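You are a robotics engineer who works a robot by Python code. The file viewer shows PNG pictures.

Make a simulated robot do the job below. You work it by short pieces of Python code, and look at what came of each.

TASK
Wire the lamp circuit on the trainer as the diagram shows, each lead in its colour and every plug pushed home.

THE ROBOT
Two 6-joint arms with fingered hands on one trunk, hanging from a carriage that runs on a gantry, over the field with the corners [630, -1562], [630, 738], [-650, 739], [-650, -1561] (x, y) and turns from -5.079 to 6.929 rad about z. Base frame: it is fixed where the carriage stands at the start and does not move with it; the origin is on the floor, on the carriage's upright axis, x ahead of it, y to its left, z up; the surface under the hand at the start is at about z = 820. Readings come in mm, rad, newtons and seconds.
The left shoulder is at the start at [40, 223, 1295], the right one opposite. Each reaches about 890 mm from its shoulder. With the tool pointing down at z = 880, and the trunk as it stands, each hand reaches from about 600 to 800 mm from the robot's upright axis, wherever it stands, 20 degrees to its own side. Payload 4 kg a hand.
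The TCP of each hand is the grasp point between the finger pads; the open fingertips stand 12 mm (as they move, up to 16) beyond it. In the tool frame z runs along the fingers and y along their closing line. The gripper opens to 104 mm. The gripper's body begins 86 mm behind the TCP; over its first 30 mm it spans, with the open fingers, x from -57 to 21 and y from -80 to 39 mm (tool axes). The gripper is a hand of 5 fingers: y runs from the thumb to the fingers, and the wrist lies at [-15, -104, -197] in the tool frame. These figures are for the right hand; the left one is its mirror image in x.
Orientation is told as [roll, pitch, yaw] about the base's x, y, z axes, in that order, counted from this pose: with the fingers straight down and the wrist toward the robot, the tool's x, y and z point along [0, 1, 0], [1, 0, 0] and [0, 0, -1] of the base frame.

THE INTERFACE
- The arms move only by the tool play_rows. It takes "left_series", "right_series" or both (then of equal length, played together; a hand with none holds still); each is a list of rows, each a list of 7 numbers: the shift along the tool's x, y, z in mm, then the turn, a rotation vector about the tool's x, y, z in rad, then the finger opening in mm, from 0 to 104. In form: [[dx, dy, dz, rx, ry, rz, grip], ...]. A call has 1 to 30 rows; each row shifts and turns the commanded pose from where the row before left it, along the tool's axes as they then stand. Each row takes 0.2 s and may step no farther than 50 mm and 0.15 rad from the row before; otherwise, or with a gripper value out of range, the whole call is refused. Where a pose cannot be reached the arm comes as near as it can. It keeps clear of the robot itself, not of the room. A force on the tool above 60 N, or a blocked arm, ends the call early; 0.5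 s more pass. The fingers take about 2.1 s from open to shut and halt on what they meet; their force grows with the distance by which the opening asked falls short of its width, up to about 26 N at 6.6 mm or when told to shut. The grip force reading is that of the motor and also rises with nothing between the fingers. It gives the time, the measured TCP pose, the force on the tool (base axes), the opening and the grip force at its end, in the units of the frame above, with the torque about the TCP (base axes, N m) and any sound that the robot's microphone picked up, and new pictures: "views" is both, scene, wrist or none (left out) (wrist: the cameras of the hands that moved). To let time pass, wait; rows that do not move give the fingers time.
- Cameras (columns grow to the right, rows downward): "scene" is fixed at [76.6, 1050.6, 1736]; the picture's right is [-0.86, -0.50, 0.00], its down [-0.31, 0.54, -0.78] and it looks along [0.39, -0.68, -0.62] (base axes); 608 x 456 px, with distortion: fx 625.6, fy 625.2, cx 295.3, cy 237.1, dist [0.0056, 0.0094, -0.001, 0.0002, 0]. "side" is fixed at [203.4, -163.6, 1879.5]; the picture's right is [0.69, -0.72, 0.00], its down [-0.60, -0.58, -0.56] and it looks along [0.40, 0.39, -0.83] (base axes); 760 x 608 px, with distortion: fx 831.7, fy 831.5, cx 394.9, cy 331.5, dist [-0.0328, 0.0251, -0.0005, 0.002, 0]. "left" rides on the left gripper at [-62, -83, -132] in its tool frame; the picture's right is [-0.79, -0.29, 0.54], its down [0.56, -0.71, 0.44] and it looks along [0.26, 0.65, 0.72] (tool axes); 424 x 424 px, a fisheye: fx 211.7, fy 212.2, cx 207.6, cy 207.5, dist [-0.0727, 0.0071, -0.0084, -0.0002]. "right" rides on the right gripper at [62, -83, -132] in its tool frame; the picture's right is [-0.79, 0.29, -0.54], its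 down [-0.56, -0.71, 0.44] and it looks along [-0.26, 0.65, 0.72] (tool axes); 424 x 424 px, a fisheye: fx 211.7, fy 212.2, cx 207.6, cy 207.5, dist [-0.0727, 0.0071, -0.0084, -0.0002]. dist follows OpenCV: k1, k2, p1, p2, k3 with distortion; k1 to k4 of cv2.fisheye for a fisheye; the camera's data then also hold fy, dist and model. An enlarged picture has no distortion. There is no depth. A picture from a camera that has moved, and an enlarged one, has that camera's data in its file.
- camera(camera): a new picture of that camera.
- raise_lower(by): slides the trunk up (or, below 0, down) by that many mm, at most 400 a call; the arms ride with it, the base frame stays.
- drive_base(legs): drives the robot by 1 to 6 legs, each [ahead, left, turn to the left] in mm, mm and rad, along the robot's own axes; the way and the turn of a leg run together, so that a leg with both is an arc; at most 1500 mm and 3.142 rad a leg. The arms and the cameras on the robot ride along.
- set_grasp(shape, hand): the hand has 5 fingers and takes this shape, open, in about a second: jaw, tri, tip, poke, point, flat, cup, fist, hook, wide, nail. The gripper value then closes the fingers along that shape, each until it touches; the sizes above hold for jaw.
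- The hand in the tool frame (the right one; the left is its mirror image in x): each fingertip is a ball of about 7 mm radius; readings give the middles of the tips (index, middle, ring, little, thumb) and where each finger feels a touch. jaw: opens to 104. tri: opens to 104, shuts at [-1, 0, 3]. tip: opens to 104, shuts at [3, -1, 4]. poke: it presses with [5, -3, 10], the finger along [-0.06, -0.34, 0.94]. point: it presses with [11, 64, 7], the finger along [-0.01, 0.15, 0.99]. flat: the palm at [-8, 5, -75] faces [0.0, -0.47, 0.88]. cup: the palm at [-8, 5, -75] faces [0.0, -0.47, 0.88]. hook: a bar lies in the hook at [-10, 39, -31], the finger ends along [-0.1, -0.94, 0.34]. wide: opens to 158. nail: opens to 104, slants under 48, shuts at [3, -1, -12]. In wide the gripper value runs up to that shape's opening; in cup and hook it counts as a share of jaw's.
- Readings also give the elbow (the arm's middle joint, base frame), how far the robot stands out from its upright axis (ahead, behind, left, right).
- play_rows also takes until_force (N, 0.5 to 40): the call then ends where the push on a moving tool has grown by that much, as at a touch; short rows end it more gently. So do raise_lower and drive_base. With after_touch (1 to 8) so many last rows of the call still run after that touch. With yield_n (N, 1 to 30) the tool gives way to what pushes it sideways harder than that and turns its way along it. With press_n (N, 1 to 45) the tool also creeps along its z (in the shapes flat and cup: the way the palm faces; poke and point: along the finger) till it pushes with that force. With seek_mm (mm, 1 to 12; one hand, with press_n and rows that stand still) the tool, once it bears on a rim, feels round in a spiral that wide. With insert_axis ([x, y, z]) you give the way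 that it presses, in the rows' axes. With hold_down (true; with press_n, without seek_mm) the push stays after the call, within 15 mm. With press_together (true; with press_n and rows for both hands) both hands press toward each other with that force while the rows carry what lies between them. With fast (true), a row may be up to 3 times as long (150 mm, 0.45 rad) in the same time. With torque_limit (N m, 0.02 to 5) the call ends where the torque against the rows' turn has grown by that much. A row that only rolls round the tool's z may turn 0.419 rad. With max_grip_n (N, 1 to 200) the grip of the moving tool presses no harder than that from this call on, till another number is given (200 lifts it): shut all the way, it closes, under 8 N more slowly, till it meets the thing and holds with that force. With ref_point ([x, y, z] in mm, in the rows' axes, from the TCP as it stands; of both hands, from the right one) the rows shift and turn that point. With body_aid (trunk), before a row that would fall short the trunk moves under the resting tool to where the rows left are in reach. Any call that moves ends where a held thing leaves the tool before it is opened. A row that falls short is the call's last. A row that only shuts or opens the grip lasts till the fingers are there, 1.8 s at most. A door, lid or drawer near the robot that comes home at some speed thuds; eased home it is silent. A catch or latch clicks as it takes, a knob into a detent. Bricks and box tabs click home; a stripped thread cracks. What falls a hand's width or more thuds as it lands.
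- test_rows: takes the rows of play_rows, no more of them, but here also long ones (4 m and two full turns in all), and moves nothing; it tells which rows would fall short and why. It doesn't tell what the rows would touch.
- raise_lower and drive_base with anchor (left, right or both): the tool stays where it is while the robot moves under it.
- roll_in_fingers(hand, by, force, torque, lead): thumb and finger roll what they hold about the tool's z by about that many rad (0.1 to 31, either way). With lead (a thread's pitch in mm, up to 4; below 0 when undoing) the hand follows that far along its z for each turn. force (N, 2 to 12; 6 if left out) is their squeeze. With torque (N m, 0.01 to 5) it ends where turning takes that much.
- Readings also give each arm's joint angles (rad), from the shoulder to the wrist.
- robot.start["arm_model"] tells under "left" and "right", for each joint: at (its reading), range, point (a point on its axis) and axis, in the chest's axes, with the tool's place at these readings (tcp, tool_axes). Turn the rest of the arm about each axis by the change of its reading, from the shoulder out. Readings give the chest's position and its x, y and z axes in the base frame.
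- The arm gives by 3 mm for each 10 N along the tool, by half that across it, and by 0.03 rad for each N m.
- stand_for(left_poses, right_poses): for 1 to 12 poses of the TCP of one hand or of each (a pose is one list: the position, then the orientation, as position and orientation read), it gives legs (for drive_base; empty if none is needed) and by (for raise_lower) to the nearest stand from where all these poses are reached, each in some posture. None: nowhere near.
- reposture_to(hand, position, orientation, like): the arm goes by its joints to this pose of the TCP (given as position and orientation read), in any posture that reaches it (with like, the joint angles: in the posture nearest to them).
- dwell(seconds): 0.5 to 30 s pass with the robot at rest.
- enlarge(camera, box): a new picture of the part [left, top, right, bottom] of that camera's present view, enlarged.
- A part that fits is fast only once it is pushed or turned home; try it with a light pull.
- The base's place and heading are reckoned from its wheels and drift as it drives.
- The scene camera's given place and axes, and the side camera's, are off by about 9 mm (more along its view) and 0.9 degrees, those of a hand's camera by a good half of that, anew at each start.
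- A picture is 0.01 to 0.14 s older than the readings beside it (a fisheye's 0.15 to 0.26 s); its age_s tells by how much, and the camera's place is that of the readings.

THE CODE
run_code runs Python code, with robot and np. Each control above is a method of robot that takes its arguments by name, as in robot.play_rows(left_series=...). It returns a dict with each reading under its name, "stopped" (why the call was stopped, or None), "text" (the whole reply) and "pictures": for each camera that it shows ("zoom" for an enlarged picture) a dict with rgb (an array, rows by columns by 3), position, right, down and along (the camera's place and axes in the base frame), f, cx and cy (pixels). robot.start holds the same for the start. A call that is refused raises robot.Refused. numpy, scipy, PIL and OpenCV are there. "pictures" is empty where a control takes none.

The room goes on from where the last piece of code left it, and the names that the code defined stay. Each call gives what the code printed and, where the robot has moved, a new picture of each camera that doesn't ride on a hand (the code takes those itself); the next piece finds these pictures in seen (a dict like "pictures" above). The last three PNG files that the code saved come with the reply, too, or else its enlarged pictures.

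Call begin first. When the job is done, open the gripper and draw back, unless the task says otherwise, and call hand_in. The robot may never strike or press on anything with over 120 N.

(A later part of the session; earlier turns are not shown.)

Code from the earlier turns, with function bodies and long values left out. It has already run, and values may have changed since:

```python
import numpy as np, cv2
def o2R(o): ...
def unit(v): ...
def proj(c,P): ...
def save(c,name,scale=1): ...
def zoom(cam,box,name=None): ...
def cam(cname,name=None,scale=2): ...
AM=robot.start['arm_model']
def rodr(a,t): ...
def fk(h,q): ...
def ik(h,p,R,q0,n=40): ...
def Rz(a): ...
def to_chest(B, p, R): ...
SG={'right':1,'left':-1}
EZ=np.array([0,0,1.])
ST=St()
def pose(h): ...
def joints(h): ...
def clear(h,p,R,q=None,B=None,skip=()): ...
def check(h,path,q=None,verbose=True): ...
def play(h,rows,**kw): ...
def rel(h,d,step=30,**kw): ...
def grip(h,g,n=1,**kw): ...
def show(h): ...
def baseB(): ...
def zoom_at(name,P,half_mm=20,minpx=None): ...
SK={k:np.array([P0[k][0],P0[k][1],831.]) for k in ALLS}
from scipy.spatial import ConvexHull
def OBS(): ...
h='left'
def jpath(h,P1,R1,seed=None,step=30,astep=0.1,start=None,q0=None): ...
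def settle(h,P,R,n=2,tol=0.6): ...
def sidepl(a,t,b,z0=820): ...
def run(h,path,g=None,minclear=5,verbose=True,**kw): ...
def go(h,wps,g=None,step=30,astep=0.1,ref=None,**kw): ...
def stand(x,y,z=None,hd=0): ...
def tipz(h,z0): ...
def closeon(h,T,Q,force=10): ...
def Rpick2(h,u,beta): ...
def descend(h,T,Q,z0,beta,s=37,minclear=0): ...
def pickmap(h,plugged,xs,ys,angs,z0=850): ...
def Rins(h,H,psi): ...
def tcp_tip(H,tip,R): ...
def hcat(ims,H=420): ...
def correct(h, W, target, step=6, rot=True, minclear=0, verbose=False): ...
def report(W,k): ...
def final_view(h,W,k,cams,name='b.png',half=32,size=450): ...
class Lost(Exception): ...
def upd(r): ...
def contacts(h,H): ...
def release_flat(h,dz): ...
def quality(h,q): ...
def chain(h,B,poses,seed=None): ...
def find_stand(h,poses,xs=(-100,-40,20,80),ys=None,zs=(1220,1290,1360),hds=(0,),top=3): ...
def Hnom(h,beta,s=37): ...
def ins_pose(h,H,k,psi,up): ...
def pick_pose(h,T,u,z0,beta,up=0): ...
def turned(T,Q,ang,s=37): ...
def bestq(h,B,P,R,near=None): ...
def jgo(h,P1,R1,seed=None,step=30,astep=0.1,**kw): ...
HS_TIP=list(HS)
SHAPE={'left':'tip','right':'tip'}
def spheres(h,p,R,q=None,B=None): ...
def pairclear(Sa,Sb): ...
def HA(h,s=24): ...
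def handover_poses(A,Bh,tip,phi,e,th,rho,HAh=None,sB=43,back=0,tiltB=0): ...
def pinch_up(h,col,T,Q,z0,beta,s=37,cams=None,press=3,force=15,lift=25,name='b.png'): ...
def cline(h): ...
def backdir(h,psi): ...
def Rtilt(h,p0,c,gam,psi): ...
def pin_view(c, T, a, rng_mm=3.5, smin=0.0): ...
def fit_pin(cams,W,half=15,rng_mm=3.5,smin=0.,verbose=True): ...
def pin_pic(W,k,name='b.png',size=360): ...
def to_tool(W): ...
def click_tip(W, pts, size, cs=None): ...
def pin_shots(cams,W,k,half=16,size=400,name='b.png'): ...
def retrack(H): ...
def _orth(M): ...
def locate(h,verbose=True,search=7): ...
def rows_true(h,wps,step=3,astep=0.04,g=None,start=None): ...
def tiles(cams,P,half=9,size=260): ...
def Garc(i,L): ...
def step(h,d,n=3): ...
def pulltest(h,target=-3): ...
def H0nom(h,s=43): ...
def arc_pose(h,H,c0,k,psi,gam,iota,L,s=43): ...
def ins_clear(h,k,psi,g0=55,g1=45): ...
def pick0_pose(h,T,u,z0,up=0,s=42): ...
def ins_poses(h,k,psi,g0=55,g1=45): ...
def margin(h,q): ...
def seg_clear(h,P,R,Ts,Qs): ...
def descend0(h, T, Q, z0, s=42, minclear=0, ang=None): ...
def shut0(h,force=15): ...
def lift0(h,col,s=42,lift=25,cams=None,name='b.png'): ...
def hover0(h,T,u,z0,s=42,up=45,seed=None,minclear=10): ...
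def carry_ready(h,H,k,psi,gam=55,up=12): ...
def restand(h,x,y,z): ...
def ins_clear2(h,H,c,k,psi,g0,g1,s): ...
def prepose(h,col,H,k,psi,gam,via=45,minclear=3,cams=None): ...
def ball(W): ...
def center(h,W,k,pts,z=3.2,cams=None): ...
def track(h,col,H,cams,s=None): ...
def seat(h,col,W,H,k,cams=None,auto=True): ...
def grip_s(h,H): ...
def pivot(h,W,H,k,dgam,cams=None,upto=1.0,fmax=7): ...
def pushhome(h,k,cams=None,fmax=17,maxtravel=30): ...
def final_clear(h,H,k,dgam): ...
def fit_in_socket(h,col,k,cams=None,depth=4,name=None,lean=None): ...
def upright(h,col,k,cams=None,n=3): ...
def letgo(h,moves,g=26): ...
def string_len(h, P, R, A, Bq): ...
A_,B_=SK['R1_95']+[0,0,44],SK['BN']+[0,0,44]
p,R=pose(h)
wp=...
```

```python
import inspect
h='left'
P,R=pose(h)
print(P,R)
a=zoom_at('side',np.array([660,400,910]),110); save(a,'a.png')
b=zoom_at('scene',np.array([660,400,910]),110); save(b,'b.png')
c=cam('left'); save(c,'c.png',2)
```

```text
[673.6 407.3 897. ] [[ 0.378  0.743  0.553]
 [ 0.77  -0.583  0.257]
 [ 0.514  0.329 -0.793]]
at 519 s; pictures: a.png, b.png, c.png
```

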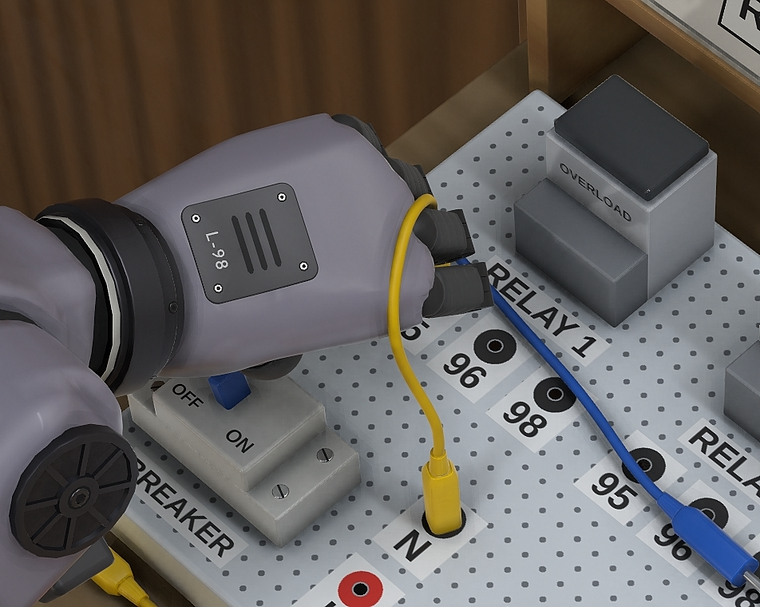

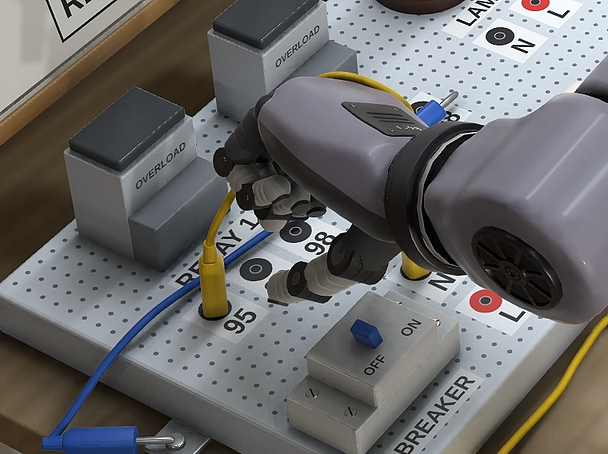

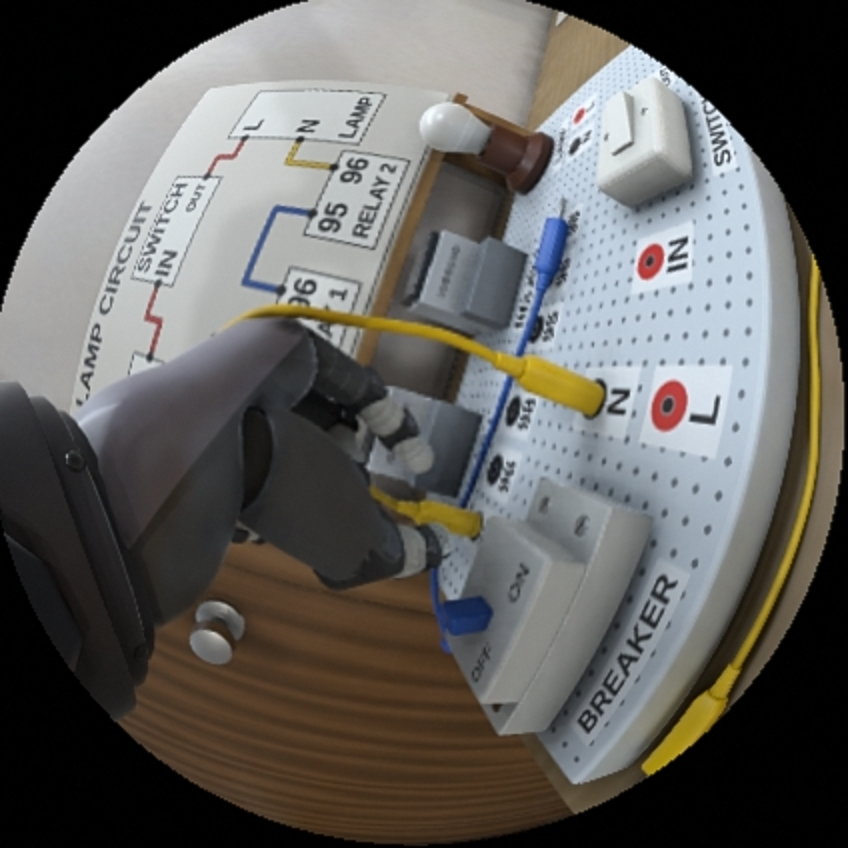

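```python
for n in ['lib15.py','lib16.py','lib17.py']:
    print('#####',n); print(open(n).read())
print(OBS()); print(HS_TIP); print(SHAPE)
```

```text
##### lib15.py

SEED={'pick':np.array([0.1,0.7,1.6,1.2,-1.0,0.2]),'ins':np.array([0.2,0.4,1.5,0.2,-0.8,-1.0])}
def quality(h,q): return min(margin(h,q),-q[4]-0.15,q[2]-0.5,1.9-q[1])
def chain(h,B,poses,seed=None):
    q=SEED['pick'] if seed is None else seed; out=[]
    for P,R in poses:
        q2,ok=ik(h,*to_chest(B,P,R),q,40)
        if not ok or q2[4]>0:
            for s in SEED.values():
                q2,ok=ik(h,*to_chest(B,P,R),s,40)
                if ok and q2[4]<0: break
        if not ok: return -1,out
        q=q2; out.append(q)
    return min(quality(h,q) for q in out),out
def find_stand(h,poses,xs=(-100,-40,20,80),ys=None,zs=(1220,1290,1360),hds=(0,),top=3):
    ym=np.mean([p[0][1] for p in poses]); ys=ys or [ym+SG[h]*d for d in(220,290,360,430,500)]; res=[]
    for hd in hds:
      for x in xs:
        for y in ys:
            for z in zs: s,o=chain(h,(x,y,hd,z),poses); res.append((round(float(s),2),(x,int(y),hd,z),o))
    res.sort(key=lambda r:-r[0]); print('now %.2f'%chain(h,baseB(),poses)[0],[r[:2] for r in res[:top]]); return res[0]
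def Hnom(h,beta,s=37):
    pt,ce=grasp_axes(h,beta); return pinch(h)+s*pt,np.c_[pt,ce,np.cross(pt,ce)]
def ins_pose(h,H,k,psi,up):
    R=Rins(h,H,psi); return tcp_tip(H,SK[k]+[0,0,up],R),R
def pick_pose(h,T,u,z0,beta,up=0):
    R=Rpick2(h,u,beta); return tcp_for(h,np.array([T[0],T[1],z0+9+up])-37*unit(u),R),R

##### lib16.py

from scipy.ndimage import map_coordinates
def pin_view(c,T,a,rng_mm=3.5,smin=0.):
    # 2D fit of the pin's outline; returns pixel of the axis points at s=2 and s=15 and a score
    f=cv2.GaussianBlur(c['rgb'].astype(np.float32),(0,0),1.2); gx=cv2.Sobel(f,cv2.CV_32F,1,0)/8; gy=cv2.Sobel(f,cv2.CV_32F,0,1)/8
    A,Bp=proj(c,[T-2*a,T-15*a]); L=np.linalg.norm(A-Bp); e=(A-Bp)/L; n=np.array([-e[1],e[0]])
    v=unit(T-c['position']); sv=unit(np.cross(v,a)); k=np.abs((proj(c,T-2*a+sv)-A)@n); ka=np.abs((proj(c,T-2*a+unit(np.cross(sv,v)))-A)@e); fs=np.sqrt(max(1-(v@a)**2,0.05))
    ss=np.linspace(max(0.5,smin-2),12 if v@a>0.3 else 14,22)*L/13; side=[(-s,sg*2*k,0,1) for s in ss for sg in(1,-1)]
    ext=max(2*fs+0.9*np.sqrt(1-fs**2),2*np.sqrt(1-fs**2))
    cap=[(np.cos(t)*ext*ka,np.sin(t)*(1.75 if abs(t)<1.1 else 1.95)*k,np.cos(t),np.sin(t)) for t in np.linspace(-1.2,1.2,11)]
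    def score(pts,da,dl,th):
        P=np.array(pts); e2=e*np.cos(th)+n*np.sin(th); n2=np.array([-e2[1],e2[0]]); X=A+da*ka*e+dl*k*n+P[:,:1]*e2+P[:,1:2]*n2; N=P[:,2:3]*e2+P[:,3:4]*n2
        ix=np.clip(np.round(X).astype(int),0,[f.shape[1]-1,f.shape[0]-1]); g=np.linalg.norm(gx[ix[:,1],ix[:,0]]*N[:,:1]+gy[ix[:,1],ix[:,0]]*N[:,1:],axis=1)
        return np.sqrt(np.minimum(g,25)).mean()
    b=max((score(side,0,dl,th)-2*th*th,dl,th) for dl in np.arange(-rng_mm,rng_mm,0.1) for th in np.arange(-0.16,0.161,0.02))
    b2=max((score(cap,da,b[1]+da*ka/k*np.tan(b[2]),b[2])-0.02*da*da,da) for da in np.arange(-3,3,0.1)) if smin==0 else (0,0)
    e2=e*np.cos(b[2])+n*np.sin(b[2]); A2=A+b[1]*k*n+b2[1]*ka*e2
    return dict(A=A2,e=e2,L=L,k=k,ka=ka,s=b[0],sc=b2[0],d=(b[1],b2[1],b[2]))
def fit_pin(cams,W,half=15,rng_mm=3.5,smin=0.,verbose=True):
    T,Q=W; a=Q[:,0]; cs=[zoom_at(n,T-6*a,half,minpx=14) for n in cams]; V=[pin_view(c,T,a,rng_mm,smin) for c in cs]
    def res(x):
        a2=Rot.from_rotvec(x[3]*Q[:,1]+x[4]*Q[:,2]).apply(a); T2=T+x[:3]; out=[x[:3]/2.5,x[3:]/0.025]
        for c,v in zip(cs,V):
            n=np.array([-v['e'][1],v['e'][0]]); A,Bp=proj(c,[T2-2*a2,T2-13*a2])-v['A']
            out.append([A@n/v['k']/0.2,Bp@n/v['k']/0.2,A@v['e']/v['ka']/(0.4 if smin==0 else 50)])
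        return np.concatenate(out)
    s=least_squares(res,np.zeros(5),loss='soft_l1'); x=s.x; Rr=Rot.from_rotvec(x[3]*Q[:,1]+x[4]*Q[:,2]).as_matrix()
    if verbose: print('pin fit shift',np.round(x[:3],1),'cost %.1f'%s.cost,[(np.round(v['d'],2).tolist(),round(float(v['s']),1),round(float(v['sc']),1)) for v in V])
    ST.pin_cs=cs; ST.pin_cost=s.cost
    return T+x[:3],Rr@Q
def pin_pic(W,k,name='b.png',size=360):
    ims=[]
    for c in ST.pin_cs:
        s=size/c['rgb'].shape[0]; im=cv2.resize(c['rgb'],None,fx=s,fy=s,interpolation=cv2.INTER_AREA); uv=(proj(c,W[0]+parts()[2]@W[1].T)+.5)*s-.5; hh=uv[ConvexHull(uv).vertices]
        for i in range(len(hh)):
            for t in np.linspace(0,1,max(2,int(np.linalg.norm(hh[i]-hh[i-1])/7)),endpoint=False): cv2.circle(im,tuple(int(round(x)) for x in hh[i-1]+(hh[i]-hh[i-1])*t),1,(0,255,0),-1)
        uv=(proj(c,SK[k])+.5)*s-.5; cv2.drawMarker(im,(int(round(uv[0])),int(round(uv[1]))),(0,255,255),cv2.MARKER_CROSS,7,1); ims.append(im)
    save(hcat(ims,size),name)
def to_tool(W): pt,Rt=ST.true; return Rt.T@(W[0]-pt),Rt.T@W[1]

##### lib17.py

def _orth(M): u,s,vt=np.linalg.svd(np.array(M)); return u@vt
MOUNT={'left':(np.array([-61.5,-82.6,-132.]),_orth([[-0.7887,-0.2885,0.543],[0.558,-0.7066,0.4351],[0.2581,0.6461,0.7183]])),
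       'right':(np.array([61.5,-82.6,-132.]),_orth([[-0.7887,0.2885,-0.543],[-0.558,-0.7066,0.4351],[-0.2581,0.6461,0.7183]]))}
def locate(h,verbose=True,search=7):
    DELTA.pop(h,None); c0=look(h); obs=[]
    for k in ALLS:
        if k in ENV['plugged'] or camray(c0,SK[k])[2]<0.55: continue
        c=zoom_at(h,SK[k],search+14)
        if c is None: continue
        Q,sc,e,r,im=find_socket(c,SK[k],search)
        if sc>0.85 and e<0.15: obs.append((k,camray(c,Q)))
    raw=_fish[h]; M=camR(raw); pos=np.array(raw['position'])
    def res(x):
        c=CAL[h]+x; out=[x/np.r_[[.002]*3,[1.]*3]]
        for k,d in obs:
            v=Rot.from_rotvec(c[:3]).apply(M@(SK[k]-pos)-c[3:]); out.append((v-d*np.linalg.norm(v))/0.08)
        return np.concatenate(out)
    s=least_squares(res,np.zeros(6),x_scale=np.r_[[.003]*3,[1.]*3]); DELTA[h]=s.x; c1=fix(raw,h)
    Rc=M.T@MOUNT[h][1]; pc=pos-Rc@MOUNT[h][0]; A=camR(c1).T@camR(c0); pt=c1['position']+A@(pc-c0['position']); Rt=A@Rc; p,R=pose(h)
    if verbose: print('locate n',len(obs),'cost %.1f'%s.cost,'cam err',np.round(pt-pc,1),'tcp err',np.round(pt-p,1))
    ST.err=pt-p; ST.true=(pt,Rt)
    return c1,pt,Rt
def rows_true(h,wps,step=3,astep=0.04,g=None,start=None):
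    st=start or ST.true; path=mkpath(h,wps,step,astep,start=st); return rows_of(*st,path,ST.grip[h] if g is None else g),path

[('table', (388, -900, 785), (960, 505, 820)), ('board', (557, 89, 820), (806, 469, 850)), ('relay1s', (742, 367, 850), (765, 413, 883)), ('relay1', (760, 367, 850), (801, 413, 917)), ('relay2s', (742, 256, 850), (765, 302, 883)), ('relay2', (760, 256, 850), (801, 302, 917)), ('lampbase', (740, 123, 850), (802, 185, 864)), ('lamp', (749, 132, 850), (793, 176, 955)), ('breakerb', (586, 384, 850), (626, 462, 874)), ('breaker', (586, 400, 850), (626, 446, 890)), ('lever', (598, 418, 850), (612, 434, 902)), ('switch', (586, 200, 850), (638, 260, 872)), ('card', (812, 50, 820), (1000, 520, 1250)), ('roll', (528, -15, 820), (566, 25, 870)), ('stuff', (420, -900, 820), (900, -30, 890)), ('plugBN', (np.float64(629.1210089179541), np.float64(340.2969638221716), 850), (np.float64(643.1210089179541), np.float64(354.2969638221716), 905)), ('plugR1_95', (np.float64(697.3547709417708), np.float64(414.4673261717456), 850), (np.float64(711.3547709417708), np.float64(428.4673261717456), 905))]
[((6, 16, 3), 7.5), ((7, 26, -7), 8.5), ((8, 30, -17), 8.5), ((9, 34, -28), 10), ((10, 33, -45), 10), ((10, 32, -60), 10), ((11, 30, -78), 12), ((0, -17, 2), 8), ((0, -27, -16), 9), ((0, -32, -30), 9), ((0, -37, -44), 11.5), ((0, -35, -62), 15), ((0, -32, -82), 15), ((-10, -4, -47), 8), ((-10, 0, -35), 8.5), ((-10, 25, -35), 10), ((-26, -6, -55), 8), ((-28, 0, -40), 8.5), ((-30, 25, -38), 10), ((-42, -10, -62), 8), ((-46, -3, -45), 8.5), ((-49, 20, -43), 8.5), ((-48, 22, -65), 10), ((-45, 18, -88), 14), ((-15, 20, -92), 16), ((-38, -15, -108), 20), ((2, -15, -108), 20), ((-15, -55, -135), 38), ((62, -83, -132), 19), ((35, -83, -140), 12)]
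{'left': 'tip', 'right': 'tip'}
at 519 s; pictures: none, as the robot has not moved
```

```python
h='left'
c1,pt,Rt=locate(h)
A_=SK['R1_95']+[0,0,44]; B_=SK['BN']+[0,0,44]
print(A_,B_,string_len(h,pt,Rt,A_,B_))
print('q',np.round(joints(h),2), [ (j['range']) for j in AM[h]['joints']] if 'joints' in AM[h] else AM[h].keys())
print(clear(h,pt,Rt,joints(h),baseB())[:6])
dl=unit(Rt@np.array([0,0.88,0.47])); print('long axis',dl)
piv=pt+Rt@np.array([0,-10,-20.])
for roll in (0,10,20,30,40):
  for sg in (1,):
    for yaw in (0,-10,-20):
        Rr=rodr(EZ,np.radians(yaw))@rodr(dl,np.radians(roll)*sg); R2_=Rr@Rt; P2=piv+Rr@(pt-piv)
        q2,ok=ik(h,*to_chest(baseB(),P2,R2_),joints(h))
        print(roll,yaw,'toolx',np.round(R2_[:,0],2),'len',np.round(string_len(h,P2,R2_,A_,B_),0),ok,np.round(q2,2),'m %.2f'%margin(h,q2),clear(h,P2,R2_,q2,baseB())[:3])
```

```text
locate n 6 cost 1.1 cam err [1.  0.6 0.5] tcp err [-0.8 -0.2  0.8]
[704.355 421.467 894.189] [636.121 347.297 894.087] [117 130 139 154 192 225 283 296 365 418 418]
q [ 0.28  0.66  1.6   0.85 -0.76 -0.8 ] dict_keys(['at', 'range', 'point', 'axis', 'slides', 'tcp', 'tool_axes'])
[(9.0, 'lever', 'h10'), (12.3, 'breaker', 'h8'), (16.9, 'plugR1_95', 'h0'), (23.9, 'breakerb', 'h8'), (32.6, 'board', 'h7'), (35.0, 'plugBN', 'h4')]
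long axis [ 0.915 -0.394 -0.082]
0 0 toolx [0.38 0.77 0.51] len [117 130 139 154 192 225 283 296 365 418 418] True [ 0.28  0.66  1.6   0.85 -0.76 -0.81] m 0.81 [(9.0, 'lever', 'h10'), (12.3, 'breaker', 'h8'), (16.9, 'plugR1_95', 'h0')]
0 -10 toolx [0.51 0.69 0.51] len [116 124 136 147 171 223 284 280 336 413 427] True [ 0.32  0.73  1.53  1.17 -0.82 -1.09] m 0.88 [(10.1, 'lever', 'h10'), (13.7, 'breaker', 'h9'), (22.7, 'plugR1_95', 'h0')]
0 -20 toolx [0.62 0.59 0.51] len [114 119 132 139 172 218 283 286 329 406 433] True [ 0.39  0.76  1.41  1.43 -0.95 -1.37] m 0.91 [(11.9, 'lever', 'h10'), (14.9, 'breaker', 'h9'), (23.7, 'plugBN', 'h3')]
10 0 toolx [0.35 0.67 0.65] len [118 131 141 157 196 236 283 295 361 412 416] True [ 0.24  0.62  1.63  0.72 -0.7  -0.89] m 0.77 [(8.1, 'lever', 'h10'), (13.2, 'breaker', 'h9'), (15.2, 'plugR1_95', 'h0')]
10 -10 toolx [0.46 0.6  0.65] len [117 127 134 146 169 231 282 276 329 404 426] True [ 0.26  0.71  1.58  1.08 -0.72 -1.18] m 0.86 [(9.0, 'lever', 'h10'), (13.9, 'breaker', 'h9'), (20.9, 'plugR1_95', 'h0')]
10 -20 toolx [0.56 0.51 0.65] len [114 119 130 134 168 215 278 286 316 392 430] True [ 0.32  0.77  1.49  1.4  -0.83 -1.48] m 0.92 [(10.6, 'lever', 'h10'), (15.1, 'breaker', 'h9'), (18.8, 'plugBN', 'h3')]
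20 0 toolx [0.31 0.55 0.77] len [124 129 140 158 203 248 278 290 347 404 415] True [ 0.21  0.58  1.64  0.6  -0.62 -0.98] m 0.73 [(7.0, 'lever', 'h10'), (13.4, 'breaker', 'h9'), (13.5, 'plugR1_95', 'h0')]
20 -10 toolx [0.4  0.49 0.77] len [120 127 132 141 178 231 278 273 319 390 422] True [ 0.22  0.69  1.62  1.   -0.63 -1.28] m 0.84 [(7.7, 'lever', 'h10'), (14.1, 'breaker', 'h9'), (16.1, 'plugBN', 'h4')]
20 -20 toolx [0.48 0.41 0.77] len [114 121 127 132 164 211 270 285 314 368 424] True [ 0.26  0.77  1.54  1.39 -0.71 -1.62] m 0.92 [(9.3, 'lever', 'h10'), (13.2, 'plugBN', 'h4'), (15.3, 'breaker', 'h9')]
30 0 toolx [0.26 0.42 0.87] len [124 131 143 175 202 256 271 289 315 392 413] True [ 0.18  0.54  1.64  0.5  -0.53 -1.08] m 0.69 [(5.9, 'lever', 'h10'), (11.9, 'plugR1_95', 'h0'), (13.3, 'plugBN', 'h5')]
30 -10 toolx [0.33 0.37 0.87] len [121 124 131 143 185 235 273 271 306 366 415] True [ 0.17  0.66  1.64  0.94 -0.53 -1.41] m 0.81 [(6.4, 'lever', 'h10'), (8.8, 'plugBN', 'h4'), (14.4, 'breaker', 'h9')]
30 -20 toolx [0.38 0.3  0.87] len [116 120 123 129 159 205 259 281 307 315 411] True [ 0.21  0.76  1.57  1.4  -0.6  -1.78] m 0.91 [(5.7, 'plugBN', 'h4'), (8.0, 'lever', 'h10'), (15.6, 'breaker', 'h9')]
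40 0 toolx [0.2  0.27 0.94] len [125 135 159 174 198 258 262 284 303 372 406] True [ 0.16  0.51  1.63  0.41 -0.42 -1.2 ] m 0.66 [(4.0, 'plugBN', 'h5'), (4.7, 'lever', 'h10'), (10.4, 'plugR1_95', 'h0')]
40 -10 toolx [0.24 0.23 0.94] len [120 124 128 143 187 233 266 270 301 321 400] True [ 0.14  0.64  1.64  0.91 -0.43 -1.57] m 0.79 [(2.3, 'plugBN', 'h5'), (5.1, 'lever', 'h10'), (14.5, 'breaker', 'h10')]
40 -20 toolx [0.28 0.18 0.94] len [116 118 120 124 155 199 240 275 291 316 389] True [ 0.17  0.76  1.59  1.45 -0.5  -2.  ] m 0.91 [(-1.5, 'plugBN', 'h4'), (5.0, 'lever', 'h11'), (14.5, 'breaker', 'h10')]
at 519 s; pictures: 1600_zoom.png, 1601_zoom.png, 1602_zoom.png
```

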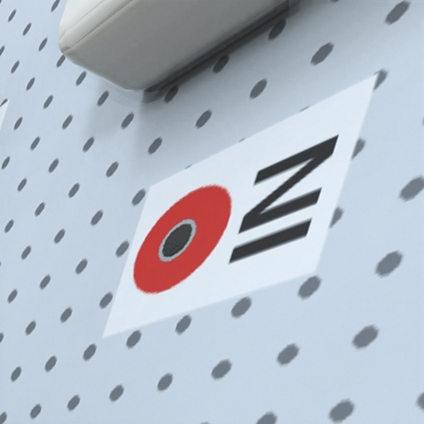

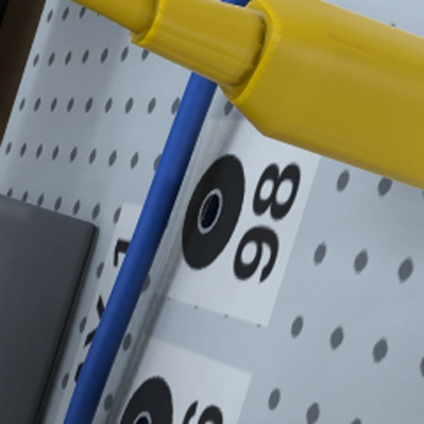

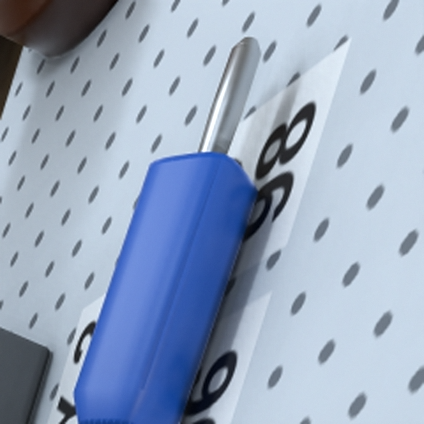

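```python
CP=np.array([[20,33,-33],[19,37,-78],[4,37,-96],[-22,30,-90.]])
def clen(P,R):
    X=np.vstack([A_,P+CP@R.T,B_]); return np.linalg.norm(np.diff(X,axis=0),axis=1).sum()
nn=unit(np.cross(EZ,A_-B_)); print('n',nn,'len now',clen(pt,Rt),'offs',np.round((pt+CP@Rt.T-A_)@nn))
c=zoom_at('side',np.array([660,400,930]),110); im=c['rgb'].copy()
for uv in proj(c,pt+CP@Rt.T): cv2.circle(im,(int(uv[0]),int(uv[1])),4,(255,0,0),-1)
c2=zoom_at('scene',np.array([660,400,930]),110); im2=c2['rgb'].copy()
for uv in proj(c2,pt+CP@Rt.T): cv2.circle(im2,(int(uv[0]),int(uv[1])),4,(255,0,0),-1)
save(hcat([im,im2],500),'a.png')
def pose_of(x):
    Rr=rodr(EZ,np.radians(x[1]))@rodr(unit(np.cross(EZ,dl)),np.radians(x[2]))@rodr(dl,np.radians(x[0])); return piv+x[3:6]+Rr@(pt-piv),Rr@Rt
def mind(P,R): return clear(h,P,R)[0][0]
rng=np.random.default_rng(0)
for off in (0,15,30,45):
    best=None; x0=np.zeros(6)
    def cost(x):
        P,R=pose_of(x); o=((P+CP@R.T-A_)@nn); o0=((pt+CP@Rt.T-A_)@nn)
        return clen(P,R)+8*max(0,7-mind(P,R))+3*max(0,(o0[:2].mean()+off)-o[:2].mean())+0.002*(x[:3]**2).sum()
    cb=cost(x0)
    for it in range(1500):
        x=x0+rng.normal(size=6)*rng.choice([1,3,8]); 
        if abs(x[0])>45 or abs(x[1])>40 or abs(x[2])>25: continue
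        cc=cost(x)
        if cc<cb: cb,x0=cc,x
    P,R=pose_of(x0); print(off,np.round(x0),'len %.0f'%clen(P,R),np.round((P+CP@R.T-A_)@nn),clear(h,P,R)[:3])
```

```text
n [-0.736  0.677  0.   ] len now 229.9865074374975 offs [-5.  2.  2.  1.]
0 [ 34.   7.  25.  -2.  35. -17.] len 135 [ 4. -6. -6.  7.] [(6.8, 'lever', 'h11'), (6.8, 'plugR1_95', 'h18'), (7.4, 'plugBN', 'h6')]
15 [ 35.   8.  25.  -8.  49. -18.] len 150 [19.  8.  8. 21.] [(7.2, 'lever', 'h11'), (11.0, 'board', 'h0'), (11.1, 'plugR1_95', 'h18')]
30 [ 24.  -6.   5.   1.  56. -30.] len 175 [25. 31. 34. 40.] [(7.2, 'breaker', 'h11'), (7.4, 'lever', 'h26'), (7.5, 'board', 'h0')]
45 [ 20.   0.   1. -13.  62. -33.] len 198 [42. 45. 46. 49.] [(7.1, 'board', 'h0'), (7.7, 'breaker', 'h12'), (8.4, 'breakerb', 'h10')]
at 519 s; pictures: a.png
```

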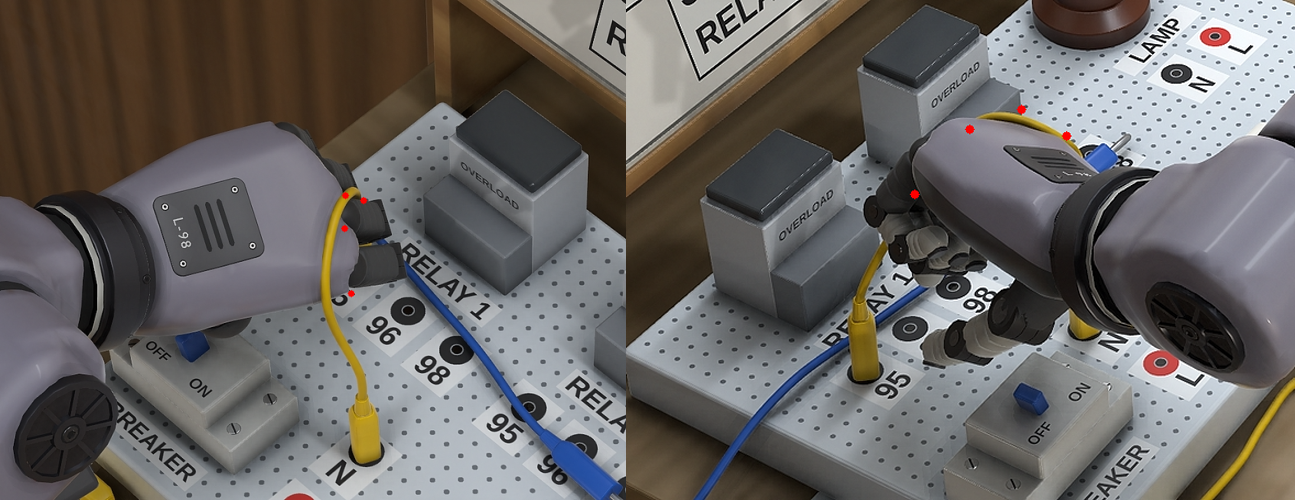

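```python
X=[np.array(x,float) for x in ([0,0,0,0,0,0],[3,-2,2,8,4,-7],[12,-3,5,8,24,-16],[20,-4,6,6,42,-23],[24,-4,6,0,58,-28])]
for i in range(1,len(X)):
    for t in (0.5,1):
        P,R=pose_of(X[i-1]+(X[i]-X[i-1])*t); print(i,t,np.round(P),'len %.0f'%clen(P,R),np.round((P+CP@R.T-A_)@nn),clear(h,P,R)[:3])
rows,path=rows_true(h,[pose_of(X[1]),pose_of(X[2])],step=4,astep=0.03,start=(pt,Rt)); f=check(h,path)
assert f[0]==0 and f[3][0]>5
play(h,rows,until_force=3); upd(robot.dwell(seconds=0.7)); show(h)
def views(Pc,half=110,hh='left',name='a.png',H=480):
    save(hcat([zoom_at('side',np.array(Pc,float),half)['rgb'],zoom_at('scene',np.array(Pc,float),half)['rgb']]+([cam(hh)['rgb']] if hh else []),H),name)
views([660,410,910])
```

```text
1 0.5 [677. 409. 894.] len 220 [-8. -2. -1. -1.] [(8.9, 'lever', 'h10'), (11.9, 'breaker', 'h9'), (13.5, 'plugR1_95', 'h0')]
1 1 [681. 411. 891.] len 211 [-10.  -5.  -3.  -3.] [(10.0, 'lever', 'h10'), (10.4, 'plugR1_95', 'h0'), (12.1, 'breaker', 'h9')]
2 0.5 [681. 422. 886.] len 194 [-5. -1.  1.  3.] [(1.2, 'plugR1_95', 'h0'), (8.0, 'lever', 'h10'), (9.2, 'breaker', 'h10')]
2 1 [681. 432. 882.] len 178 [-0.  4.  5.  9.] [(-1.3, 'plugR1_95', 'h0'), (4.6, 'lever', 'h11'), (5.3, 'breaker', 'h10')]
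3 0.5 [680. 442. 879.] len 169 [ 6.  9. 11. 16.] [(-1.6, 'plugR1_95', 'h1'), (1.7, 'lever', 'h11'), (2.2, 'breaker', 'h10')]
3 1 [680. 451. 876.] len 164 [12. 15. 18. 23.] [(-0.3, 'plugR1_95', 'h1'), (3.9, 'lever', 'h11'), (4.7, 'breaker', 'h10')]
4 0.5 [677. 459. 874.] len 168 [19. 23. 25. 31.] [(3.8, 'plugR1_95', 'h1'), (6.0, 'breaker', 'h11'), (6.7, 'lever', 'h12')]
4 1 [674. 468. 872.] len 177 [27. 30. 33. 39.] [(8.9, 'breaker', 'h11'), (9.1, 'lever', 'h12'), (9.2, 'board', 'h0')]
check: fails 0 margin 0.79 jump 0.04 clear (-1.3, 'plugR1_95', 'h0') q [ 0.32  0.64  1.51  0.84 -0.76 -1.09]
Traceback (most recent call last):
  File "code102", line 6, in <module>
    assert f[0]==0 and f[3][0]>5
           ^^^^^^^^^^^^^^^^^^^^^
AssertionError
at 519 s; pictures: none, as the robot has not moved
```

```python
def views(Pc,half=110,hh='left',name='a.png',H=480):
    save(hcat([zoom_at('side',np.array(Pc,float),half)['rgb'],zoom_at('scene',np.array(Pc,float),half)['rgb']]+([cam(hh)['rgb']] if hh else []),H),name)
grip(h,4,2)
rows,path=rows_true(h,[pose_of(np.array([3,-2,2,8,4,-8.]))],step=4,astep=0.03,start=(pt,Rt)); f=check(h,path)
assert f[0]==0 and f[3][0]>5
play(h,rows,until_force=3); upd(robot.dwell(seconds=0.7)); show(h); print(ST.r['left_fingertips'])
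views([660,410,910])
```

```text
check: fails 0 margin 0.79 jump 0.03 clear (8.5, 'lever', 'h10') q [ 0.32  0.64  1.54  0.87 -0.79 -0.93]
left [681.1, 410.9, 890.3] [0.617, -0.294, -0.718] F [-0.34, 0.29, 0.13] w 4.3 gf 0.0 tips [-6.5, 7.8, 3.5] [-0.5, -9.5, 2.8] []
[[-6.5, 7.8, 3.5], [9.7, -3.3, -47.8], [26.0, -6.8, -56.0], [42.3, -9.0, -62.3], [-0.5, -9.5, 2.8]]
at 522 s; pictures: scene, side, a.png
```

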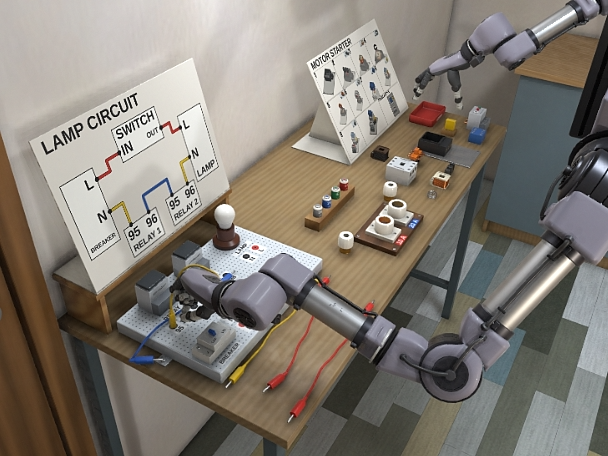

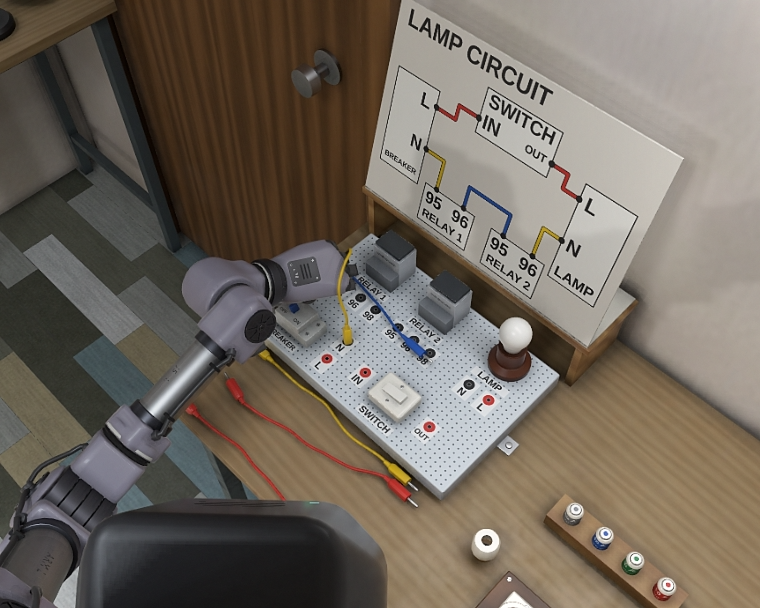

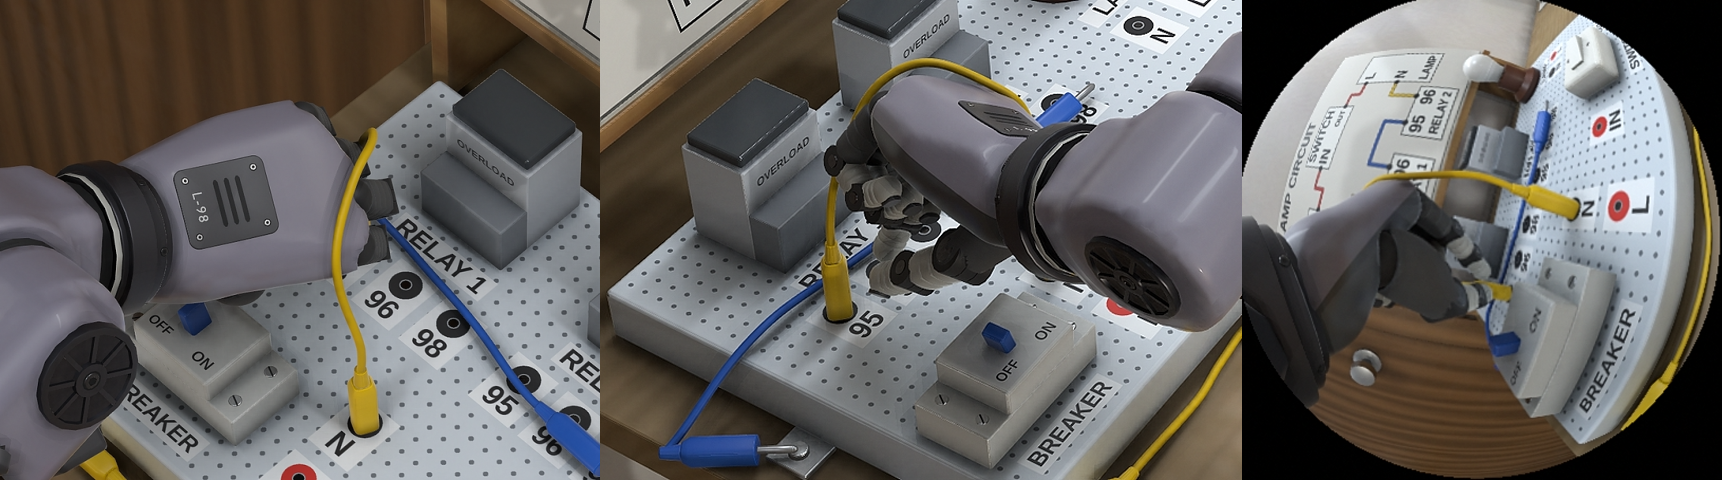

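```python
_W={0:1,1:1,2:.75,3:.55,4:.3,7:-.95,8:-.72,9:-.55,10:-.4,11:-.2}
def spheres(h,p,R,q=None,B=None):
    g=ST.grip[h]; dg=(max(g,4)-26)*0.385 if SHAPE[h]=='tip' else 0
    out=[(p+R@((np.array(c,float)+[0,dg*_W.get(i,0),0])*[SG[h],1,1]),r,'h%d'%i) for i,(c,r) in enumerate(HS_TIP)]
    if q is not None:
        P,Q,pts,axs=fk(h,q); W=pts@Rz(B[2]).T+np.array([B[0],B[1],B[3]])
        out+=[(W[5],48,'w5'),(W[4],52,'w4'),(W[2],62,'elbow')]+[(W[3]+(W[4]-W[3])*t,42,'fore') for t in(0,.25,.5,.75)]+[(W[1]+(W[2]-W[1])*t,50,'upper') for t in(.33,.66)]
    return out
print(SG)
X=[np.array(x,float) for x in ([3,-2,2,8,4,-8],[10,-6,3,6,22,-11],[16,-8,3,5,42,-17],[20,-8,3,-2,60,-25],[20,-8,3,-20,75,-25])]
for i in range(1,len(X)):
    for t in (0.5,1):
        P,R=pose_of(X[i-1]+(X[i]-X[i-1])*t); print(i,t,np.round(P),'len %.0f'%clen(P,R),np.round((P+CP@R.T-A_)@nn),clear(h,P,R)[:3])
```

```text
{'right': 1, 'left': -1}
1 0.5 [680. 420. 888.] len 200 [-5.  1.  3.  5.] [(5.9, 'plugR1_95', 'h0'), (10.4, 'lever', 'h10'), (11.9, 'breaker', 'h10')]
1 1 [679. 429. 887.] len 193 [ 1.  8. 11. 14.] [(6.4, 'plugR1_95', 'h1'), (8.5, 'lever', 'h11'), (10.1, 'breaker', 'h10')]
2 0.5 [679. 439. 885.] len 187 [ 8. 15. 18. 22.] [(6.4, 'lever', 'h11'), (6.5, 'plugR1_95', 'h1'), (7.0, 'breaker', 'h10')]
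2 1 [679. 449. 882.] len 185 [15. 22. 26. 30.] [(7.3, 'plugR1_95', 'h1'), (8.6, 'breaker', 'h10'), (9.5, 'lever', 'h11')]
3 0.5 [675. 458. 878.] len 187 [23. 31. 35. 39.] [(11.7, 'breaker', 'h11'), (13.2, 'plugR1_95', 'h1'), (14.3, 'lever', 'h11')]
3 1 [672. 468. 875.] len 195 [32. 39. 43. 48.] [(12.2, 'board', 'h0'), (14.2, 'breakerb', 'h9'), (14.5, 'breaker', 'h11')]
4 0.5 [663. 475. 875.] len 215 [43. 51. 55. 60.] [(8.3, 'lever', 'h6'), (12.1, 'breaker', 'h5'), (12.2, 'board', 'h0')]
4 1 [654. 483. 875.] len 235 [55. 62. 67. 71.] [(4.8, 'breaker', 'h4'), (5.5, 'lever', 'h6'), (13.0, 'board', 'h0')]
at 522 s; pictures: none, as the robot has not moved
```

```python
rows,path=rows_true(h,[pose_of(x) for x in X[1:4]],step=4,astep=0.03,start=pose_of(X[0])); f=check(h,path)
assert f[0]==0 and f[3][0]>5
play(h,rows,until_force=2.5); upd(robot.dwell(seconds=0.7)); show(h)
views([660,420,910])
```

```text
check: fails 0 margin 0.79 jump 0.05 clear (5.8, 'plugR1_95', 'h0') q [ 0.26  0.75  1.44  1.17 -0.62 -1.46]
left [674.1, 466.8, 873.7] [0.898, -0.181, -0.924] F [0.34, 0.05, -0.46] w 4.3 gf 0.1 tips [-6.5, 7.8, 3.5] [-0.5, -9.5, 2.8] []
at 527 s; pictures: scene, side, a.png
```

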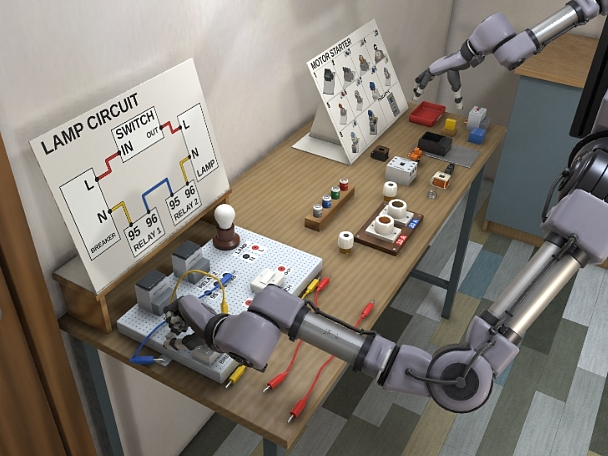

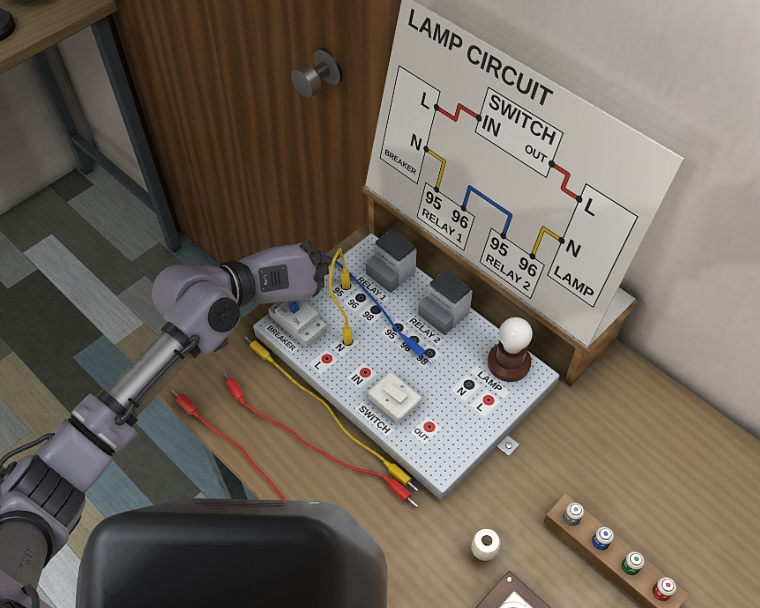

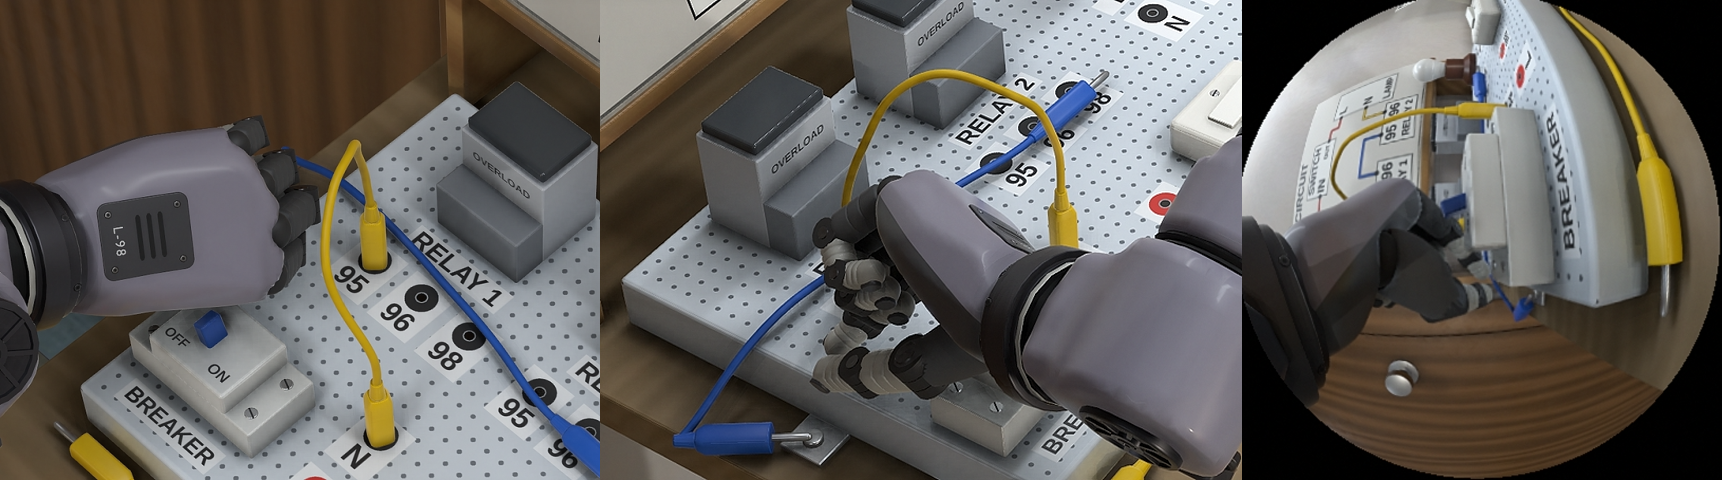

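```python
rel(h,[-4,14,14],step=6,until_force=3); rel(h,[-15,15,70],step=12,until_force=3); show(h)
ims=[zoom_at(n,SK[k]+[0,0,18],32)['rgb'] for k in('BN','R1_95') for n in('side','scene')]
save(hcat(ims,350),'a.png')
for psi in range(-100,101,10):
    print(psi,np.round(backdir(h,psi),2),ins_clear(h,'R1_96',psi))
```

```text
left [654.7, 494.5, 958.0] [0.898, -0.181, -0.924] F [0.7, -0.1, -0.5] w 4.3 gf 0.0 tips [-6.5, 7.8, 3.5] [-0.5, -9.5, 2.8] []
-100 [-0.98  0.17  0.  ] ['-9 R1_95/h9', '-6 R1_95/h8', '-1 R1_95/h8']
-90 [-1. -0.  0.] ['-7 R1_95/h9', '-5 R1_95/h8', '2 R1_95/h8']
-80 [-0.98 -0.17  0.  ] ['-6 R1_95/h8', '-2 R1_95/h8', '7 R1_95/h8']
-70 [-0.94 -0.34  0.  ] ['-5 R1_95/h8', '1 R1_95/h8', '9 R1_95/h7']
-60 [-0.87 -0.5   0.  ] ['-4 R1_95/h8', '4 R1_95/h7', '10 R1_95/h7']
-50 [-0.77 -0.64  0.  ] ['-2 R1_95/h7', '4 R1_95/h7', '11 R1_95/h7']
-40 [-0.64 -0.77  0.  ] ['-4 R1_95/h7', '4 R1_95/h7', '4 BN/h11']
-30 [-0.5  -0.87  0.  ] ['-5 R1_95/h7', '4 R1_95/h7', '-3 BN/h11']
-20 [-0.34 -0.94  0.  ] ['-5 R1_95/h7', '5 BN/h11', '-2 BN/h11']
-10 [-0.17 -0.98  0.  ] ['-4 R1_95/h7', '6 R1_95/h7', '3 BN/h11']
0 [ 0. -1.  0.] ['-4 switch/h28', '8 R1_95/h7', '10 relay1s/h2']
10 [ 0.17 -0.98  0.  ] ['-3 R1_95/h0', '8 R1_95/h0', '8 relay1s/h2']
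20 [ 0.34 -0.94  0.  ] ['-3 R1_95/h0', '7 R1_95/h0', '6 relay1s/h2']
30 [ 0.5  -0.87  0.  ] ['-3 R1_95/h0', '6 R1_95/h0', '1 relay1/h5']
40 [ 0.64 -0.77  0.  ] ['-4 relay2s/h28', '5 R1_95/h1', '-2 relay1/h5']
50 [ 0.77 -0.64  0.  ] ['-13 relay2/h28', '-6 relay2/h28', '-2 relay1/h5']
60 [ 0.87 -0.5   0.  ] ['-19 relay2/h28', '-19 relay2/h28', '-14 relay2/h28']
70 [ 0.94 -0.34  0.  ] ['-13 card/h28', '-19 card/h28', '-19 card/h28']
80 [ 0.98 -0.17  0.  ] ['-19 card/h28', '-19 card/h28', '-19 card/h28']
90 [1. 0. 0.] ['-22 card/h27', '-27 card/h27', '-31 card/h27']
100 [0.98 0.17 0.  ] ['-32 card/h27', '-37 card/h27', '-38 card/h27']
at 532 s; pictures: scene, side, a.png
```

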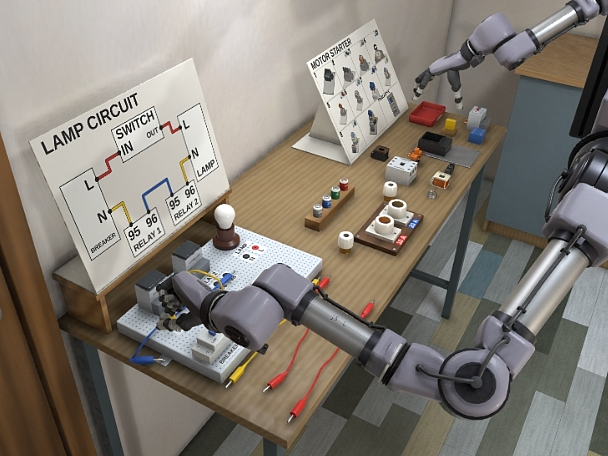

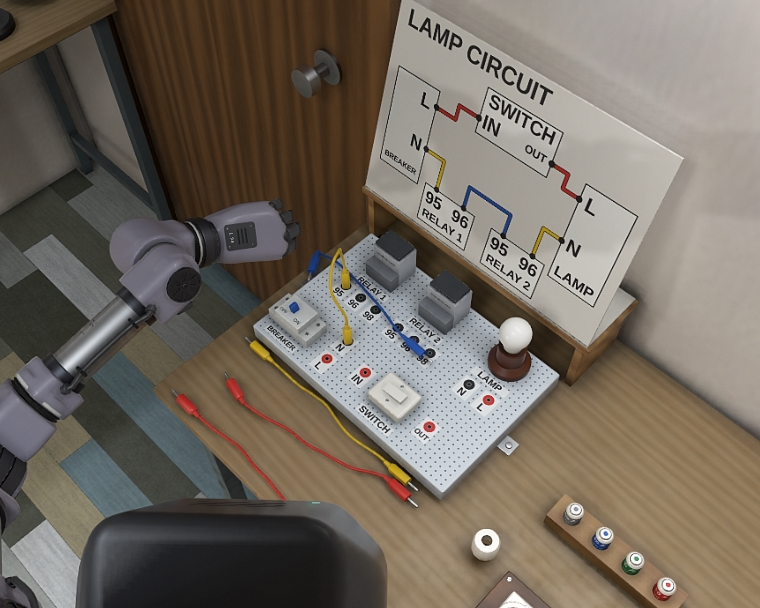

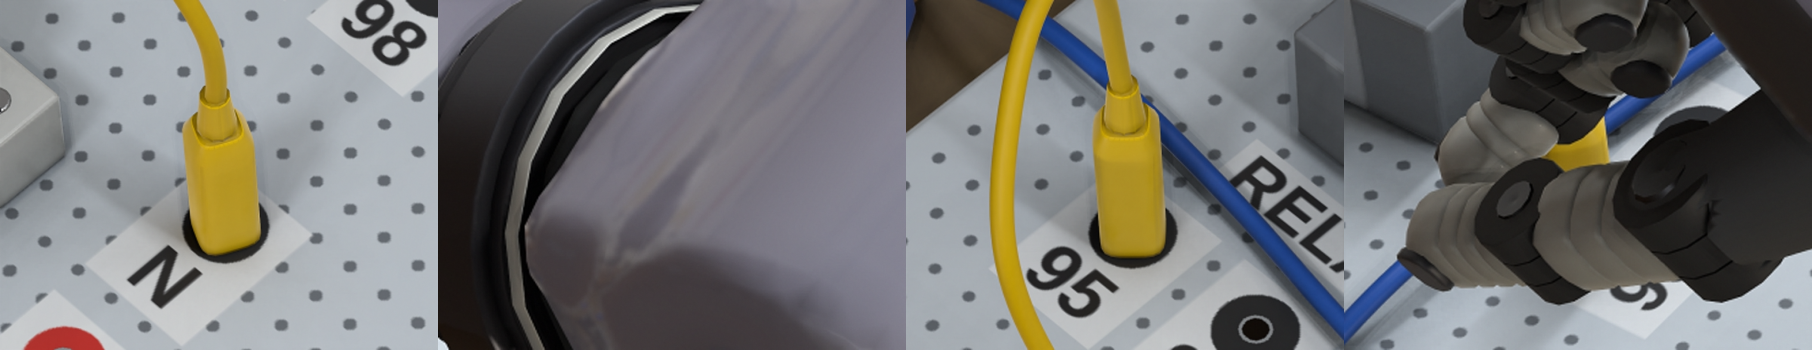

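```python
P,R=pose(h)
Rn=o2R([0,0,-0.3]); 
path=jpath(h,np.array([610,480,1070.]),o2R([0.35,-0.1,-0.5])); run(h,path,minclear=20); upd(robot.dwell(seconds=0.5))
a=zoom_at('side',np.array([690,360,900]),135); save(a,'a.png')
b=zoom_at('scene',np.array([690,360,900]),135); save(b,'b.png'); ca,cb=a,b
print(a['rgb'].shape,b['rgb'].shape)
```

```text
check: fails 0 margin 0.62 jump 0.13 clear (83.2, 'plugR1_95', 'h1') q [ 0.58  0.98  1.67  1.05 -1.39 -0.5 ]
(607, 760, 3) (454, 608, 3)
at 534 s; pictures: scene, side, a.png, b.png
```

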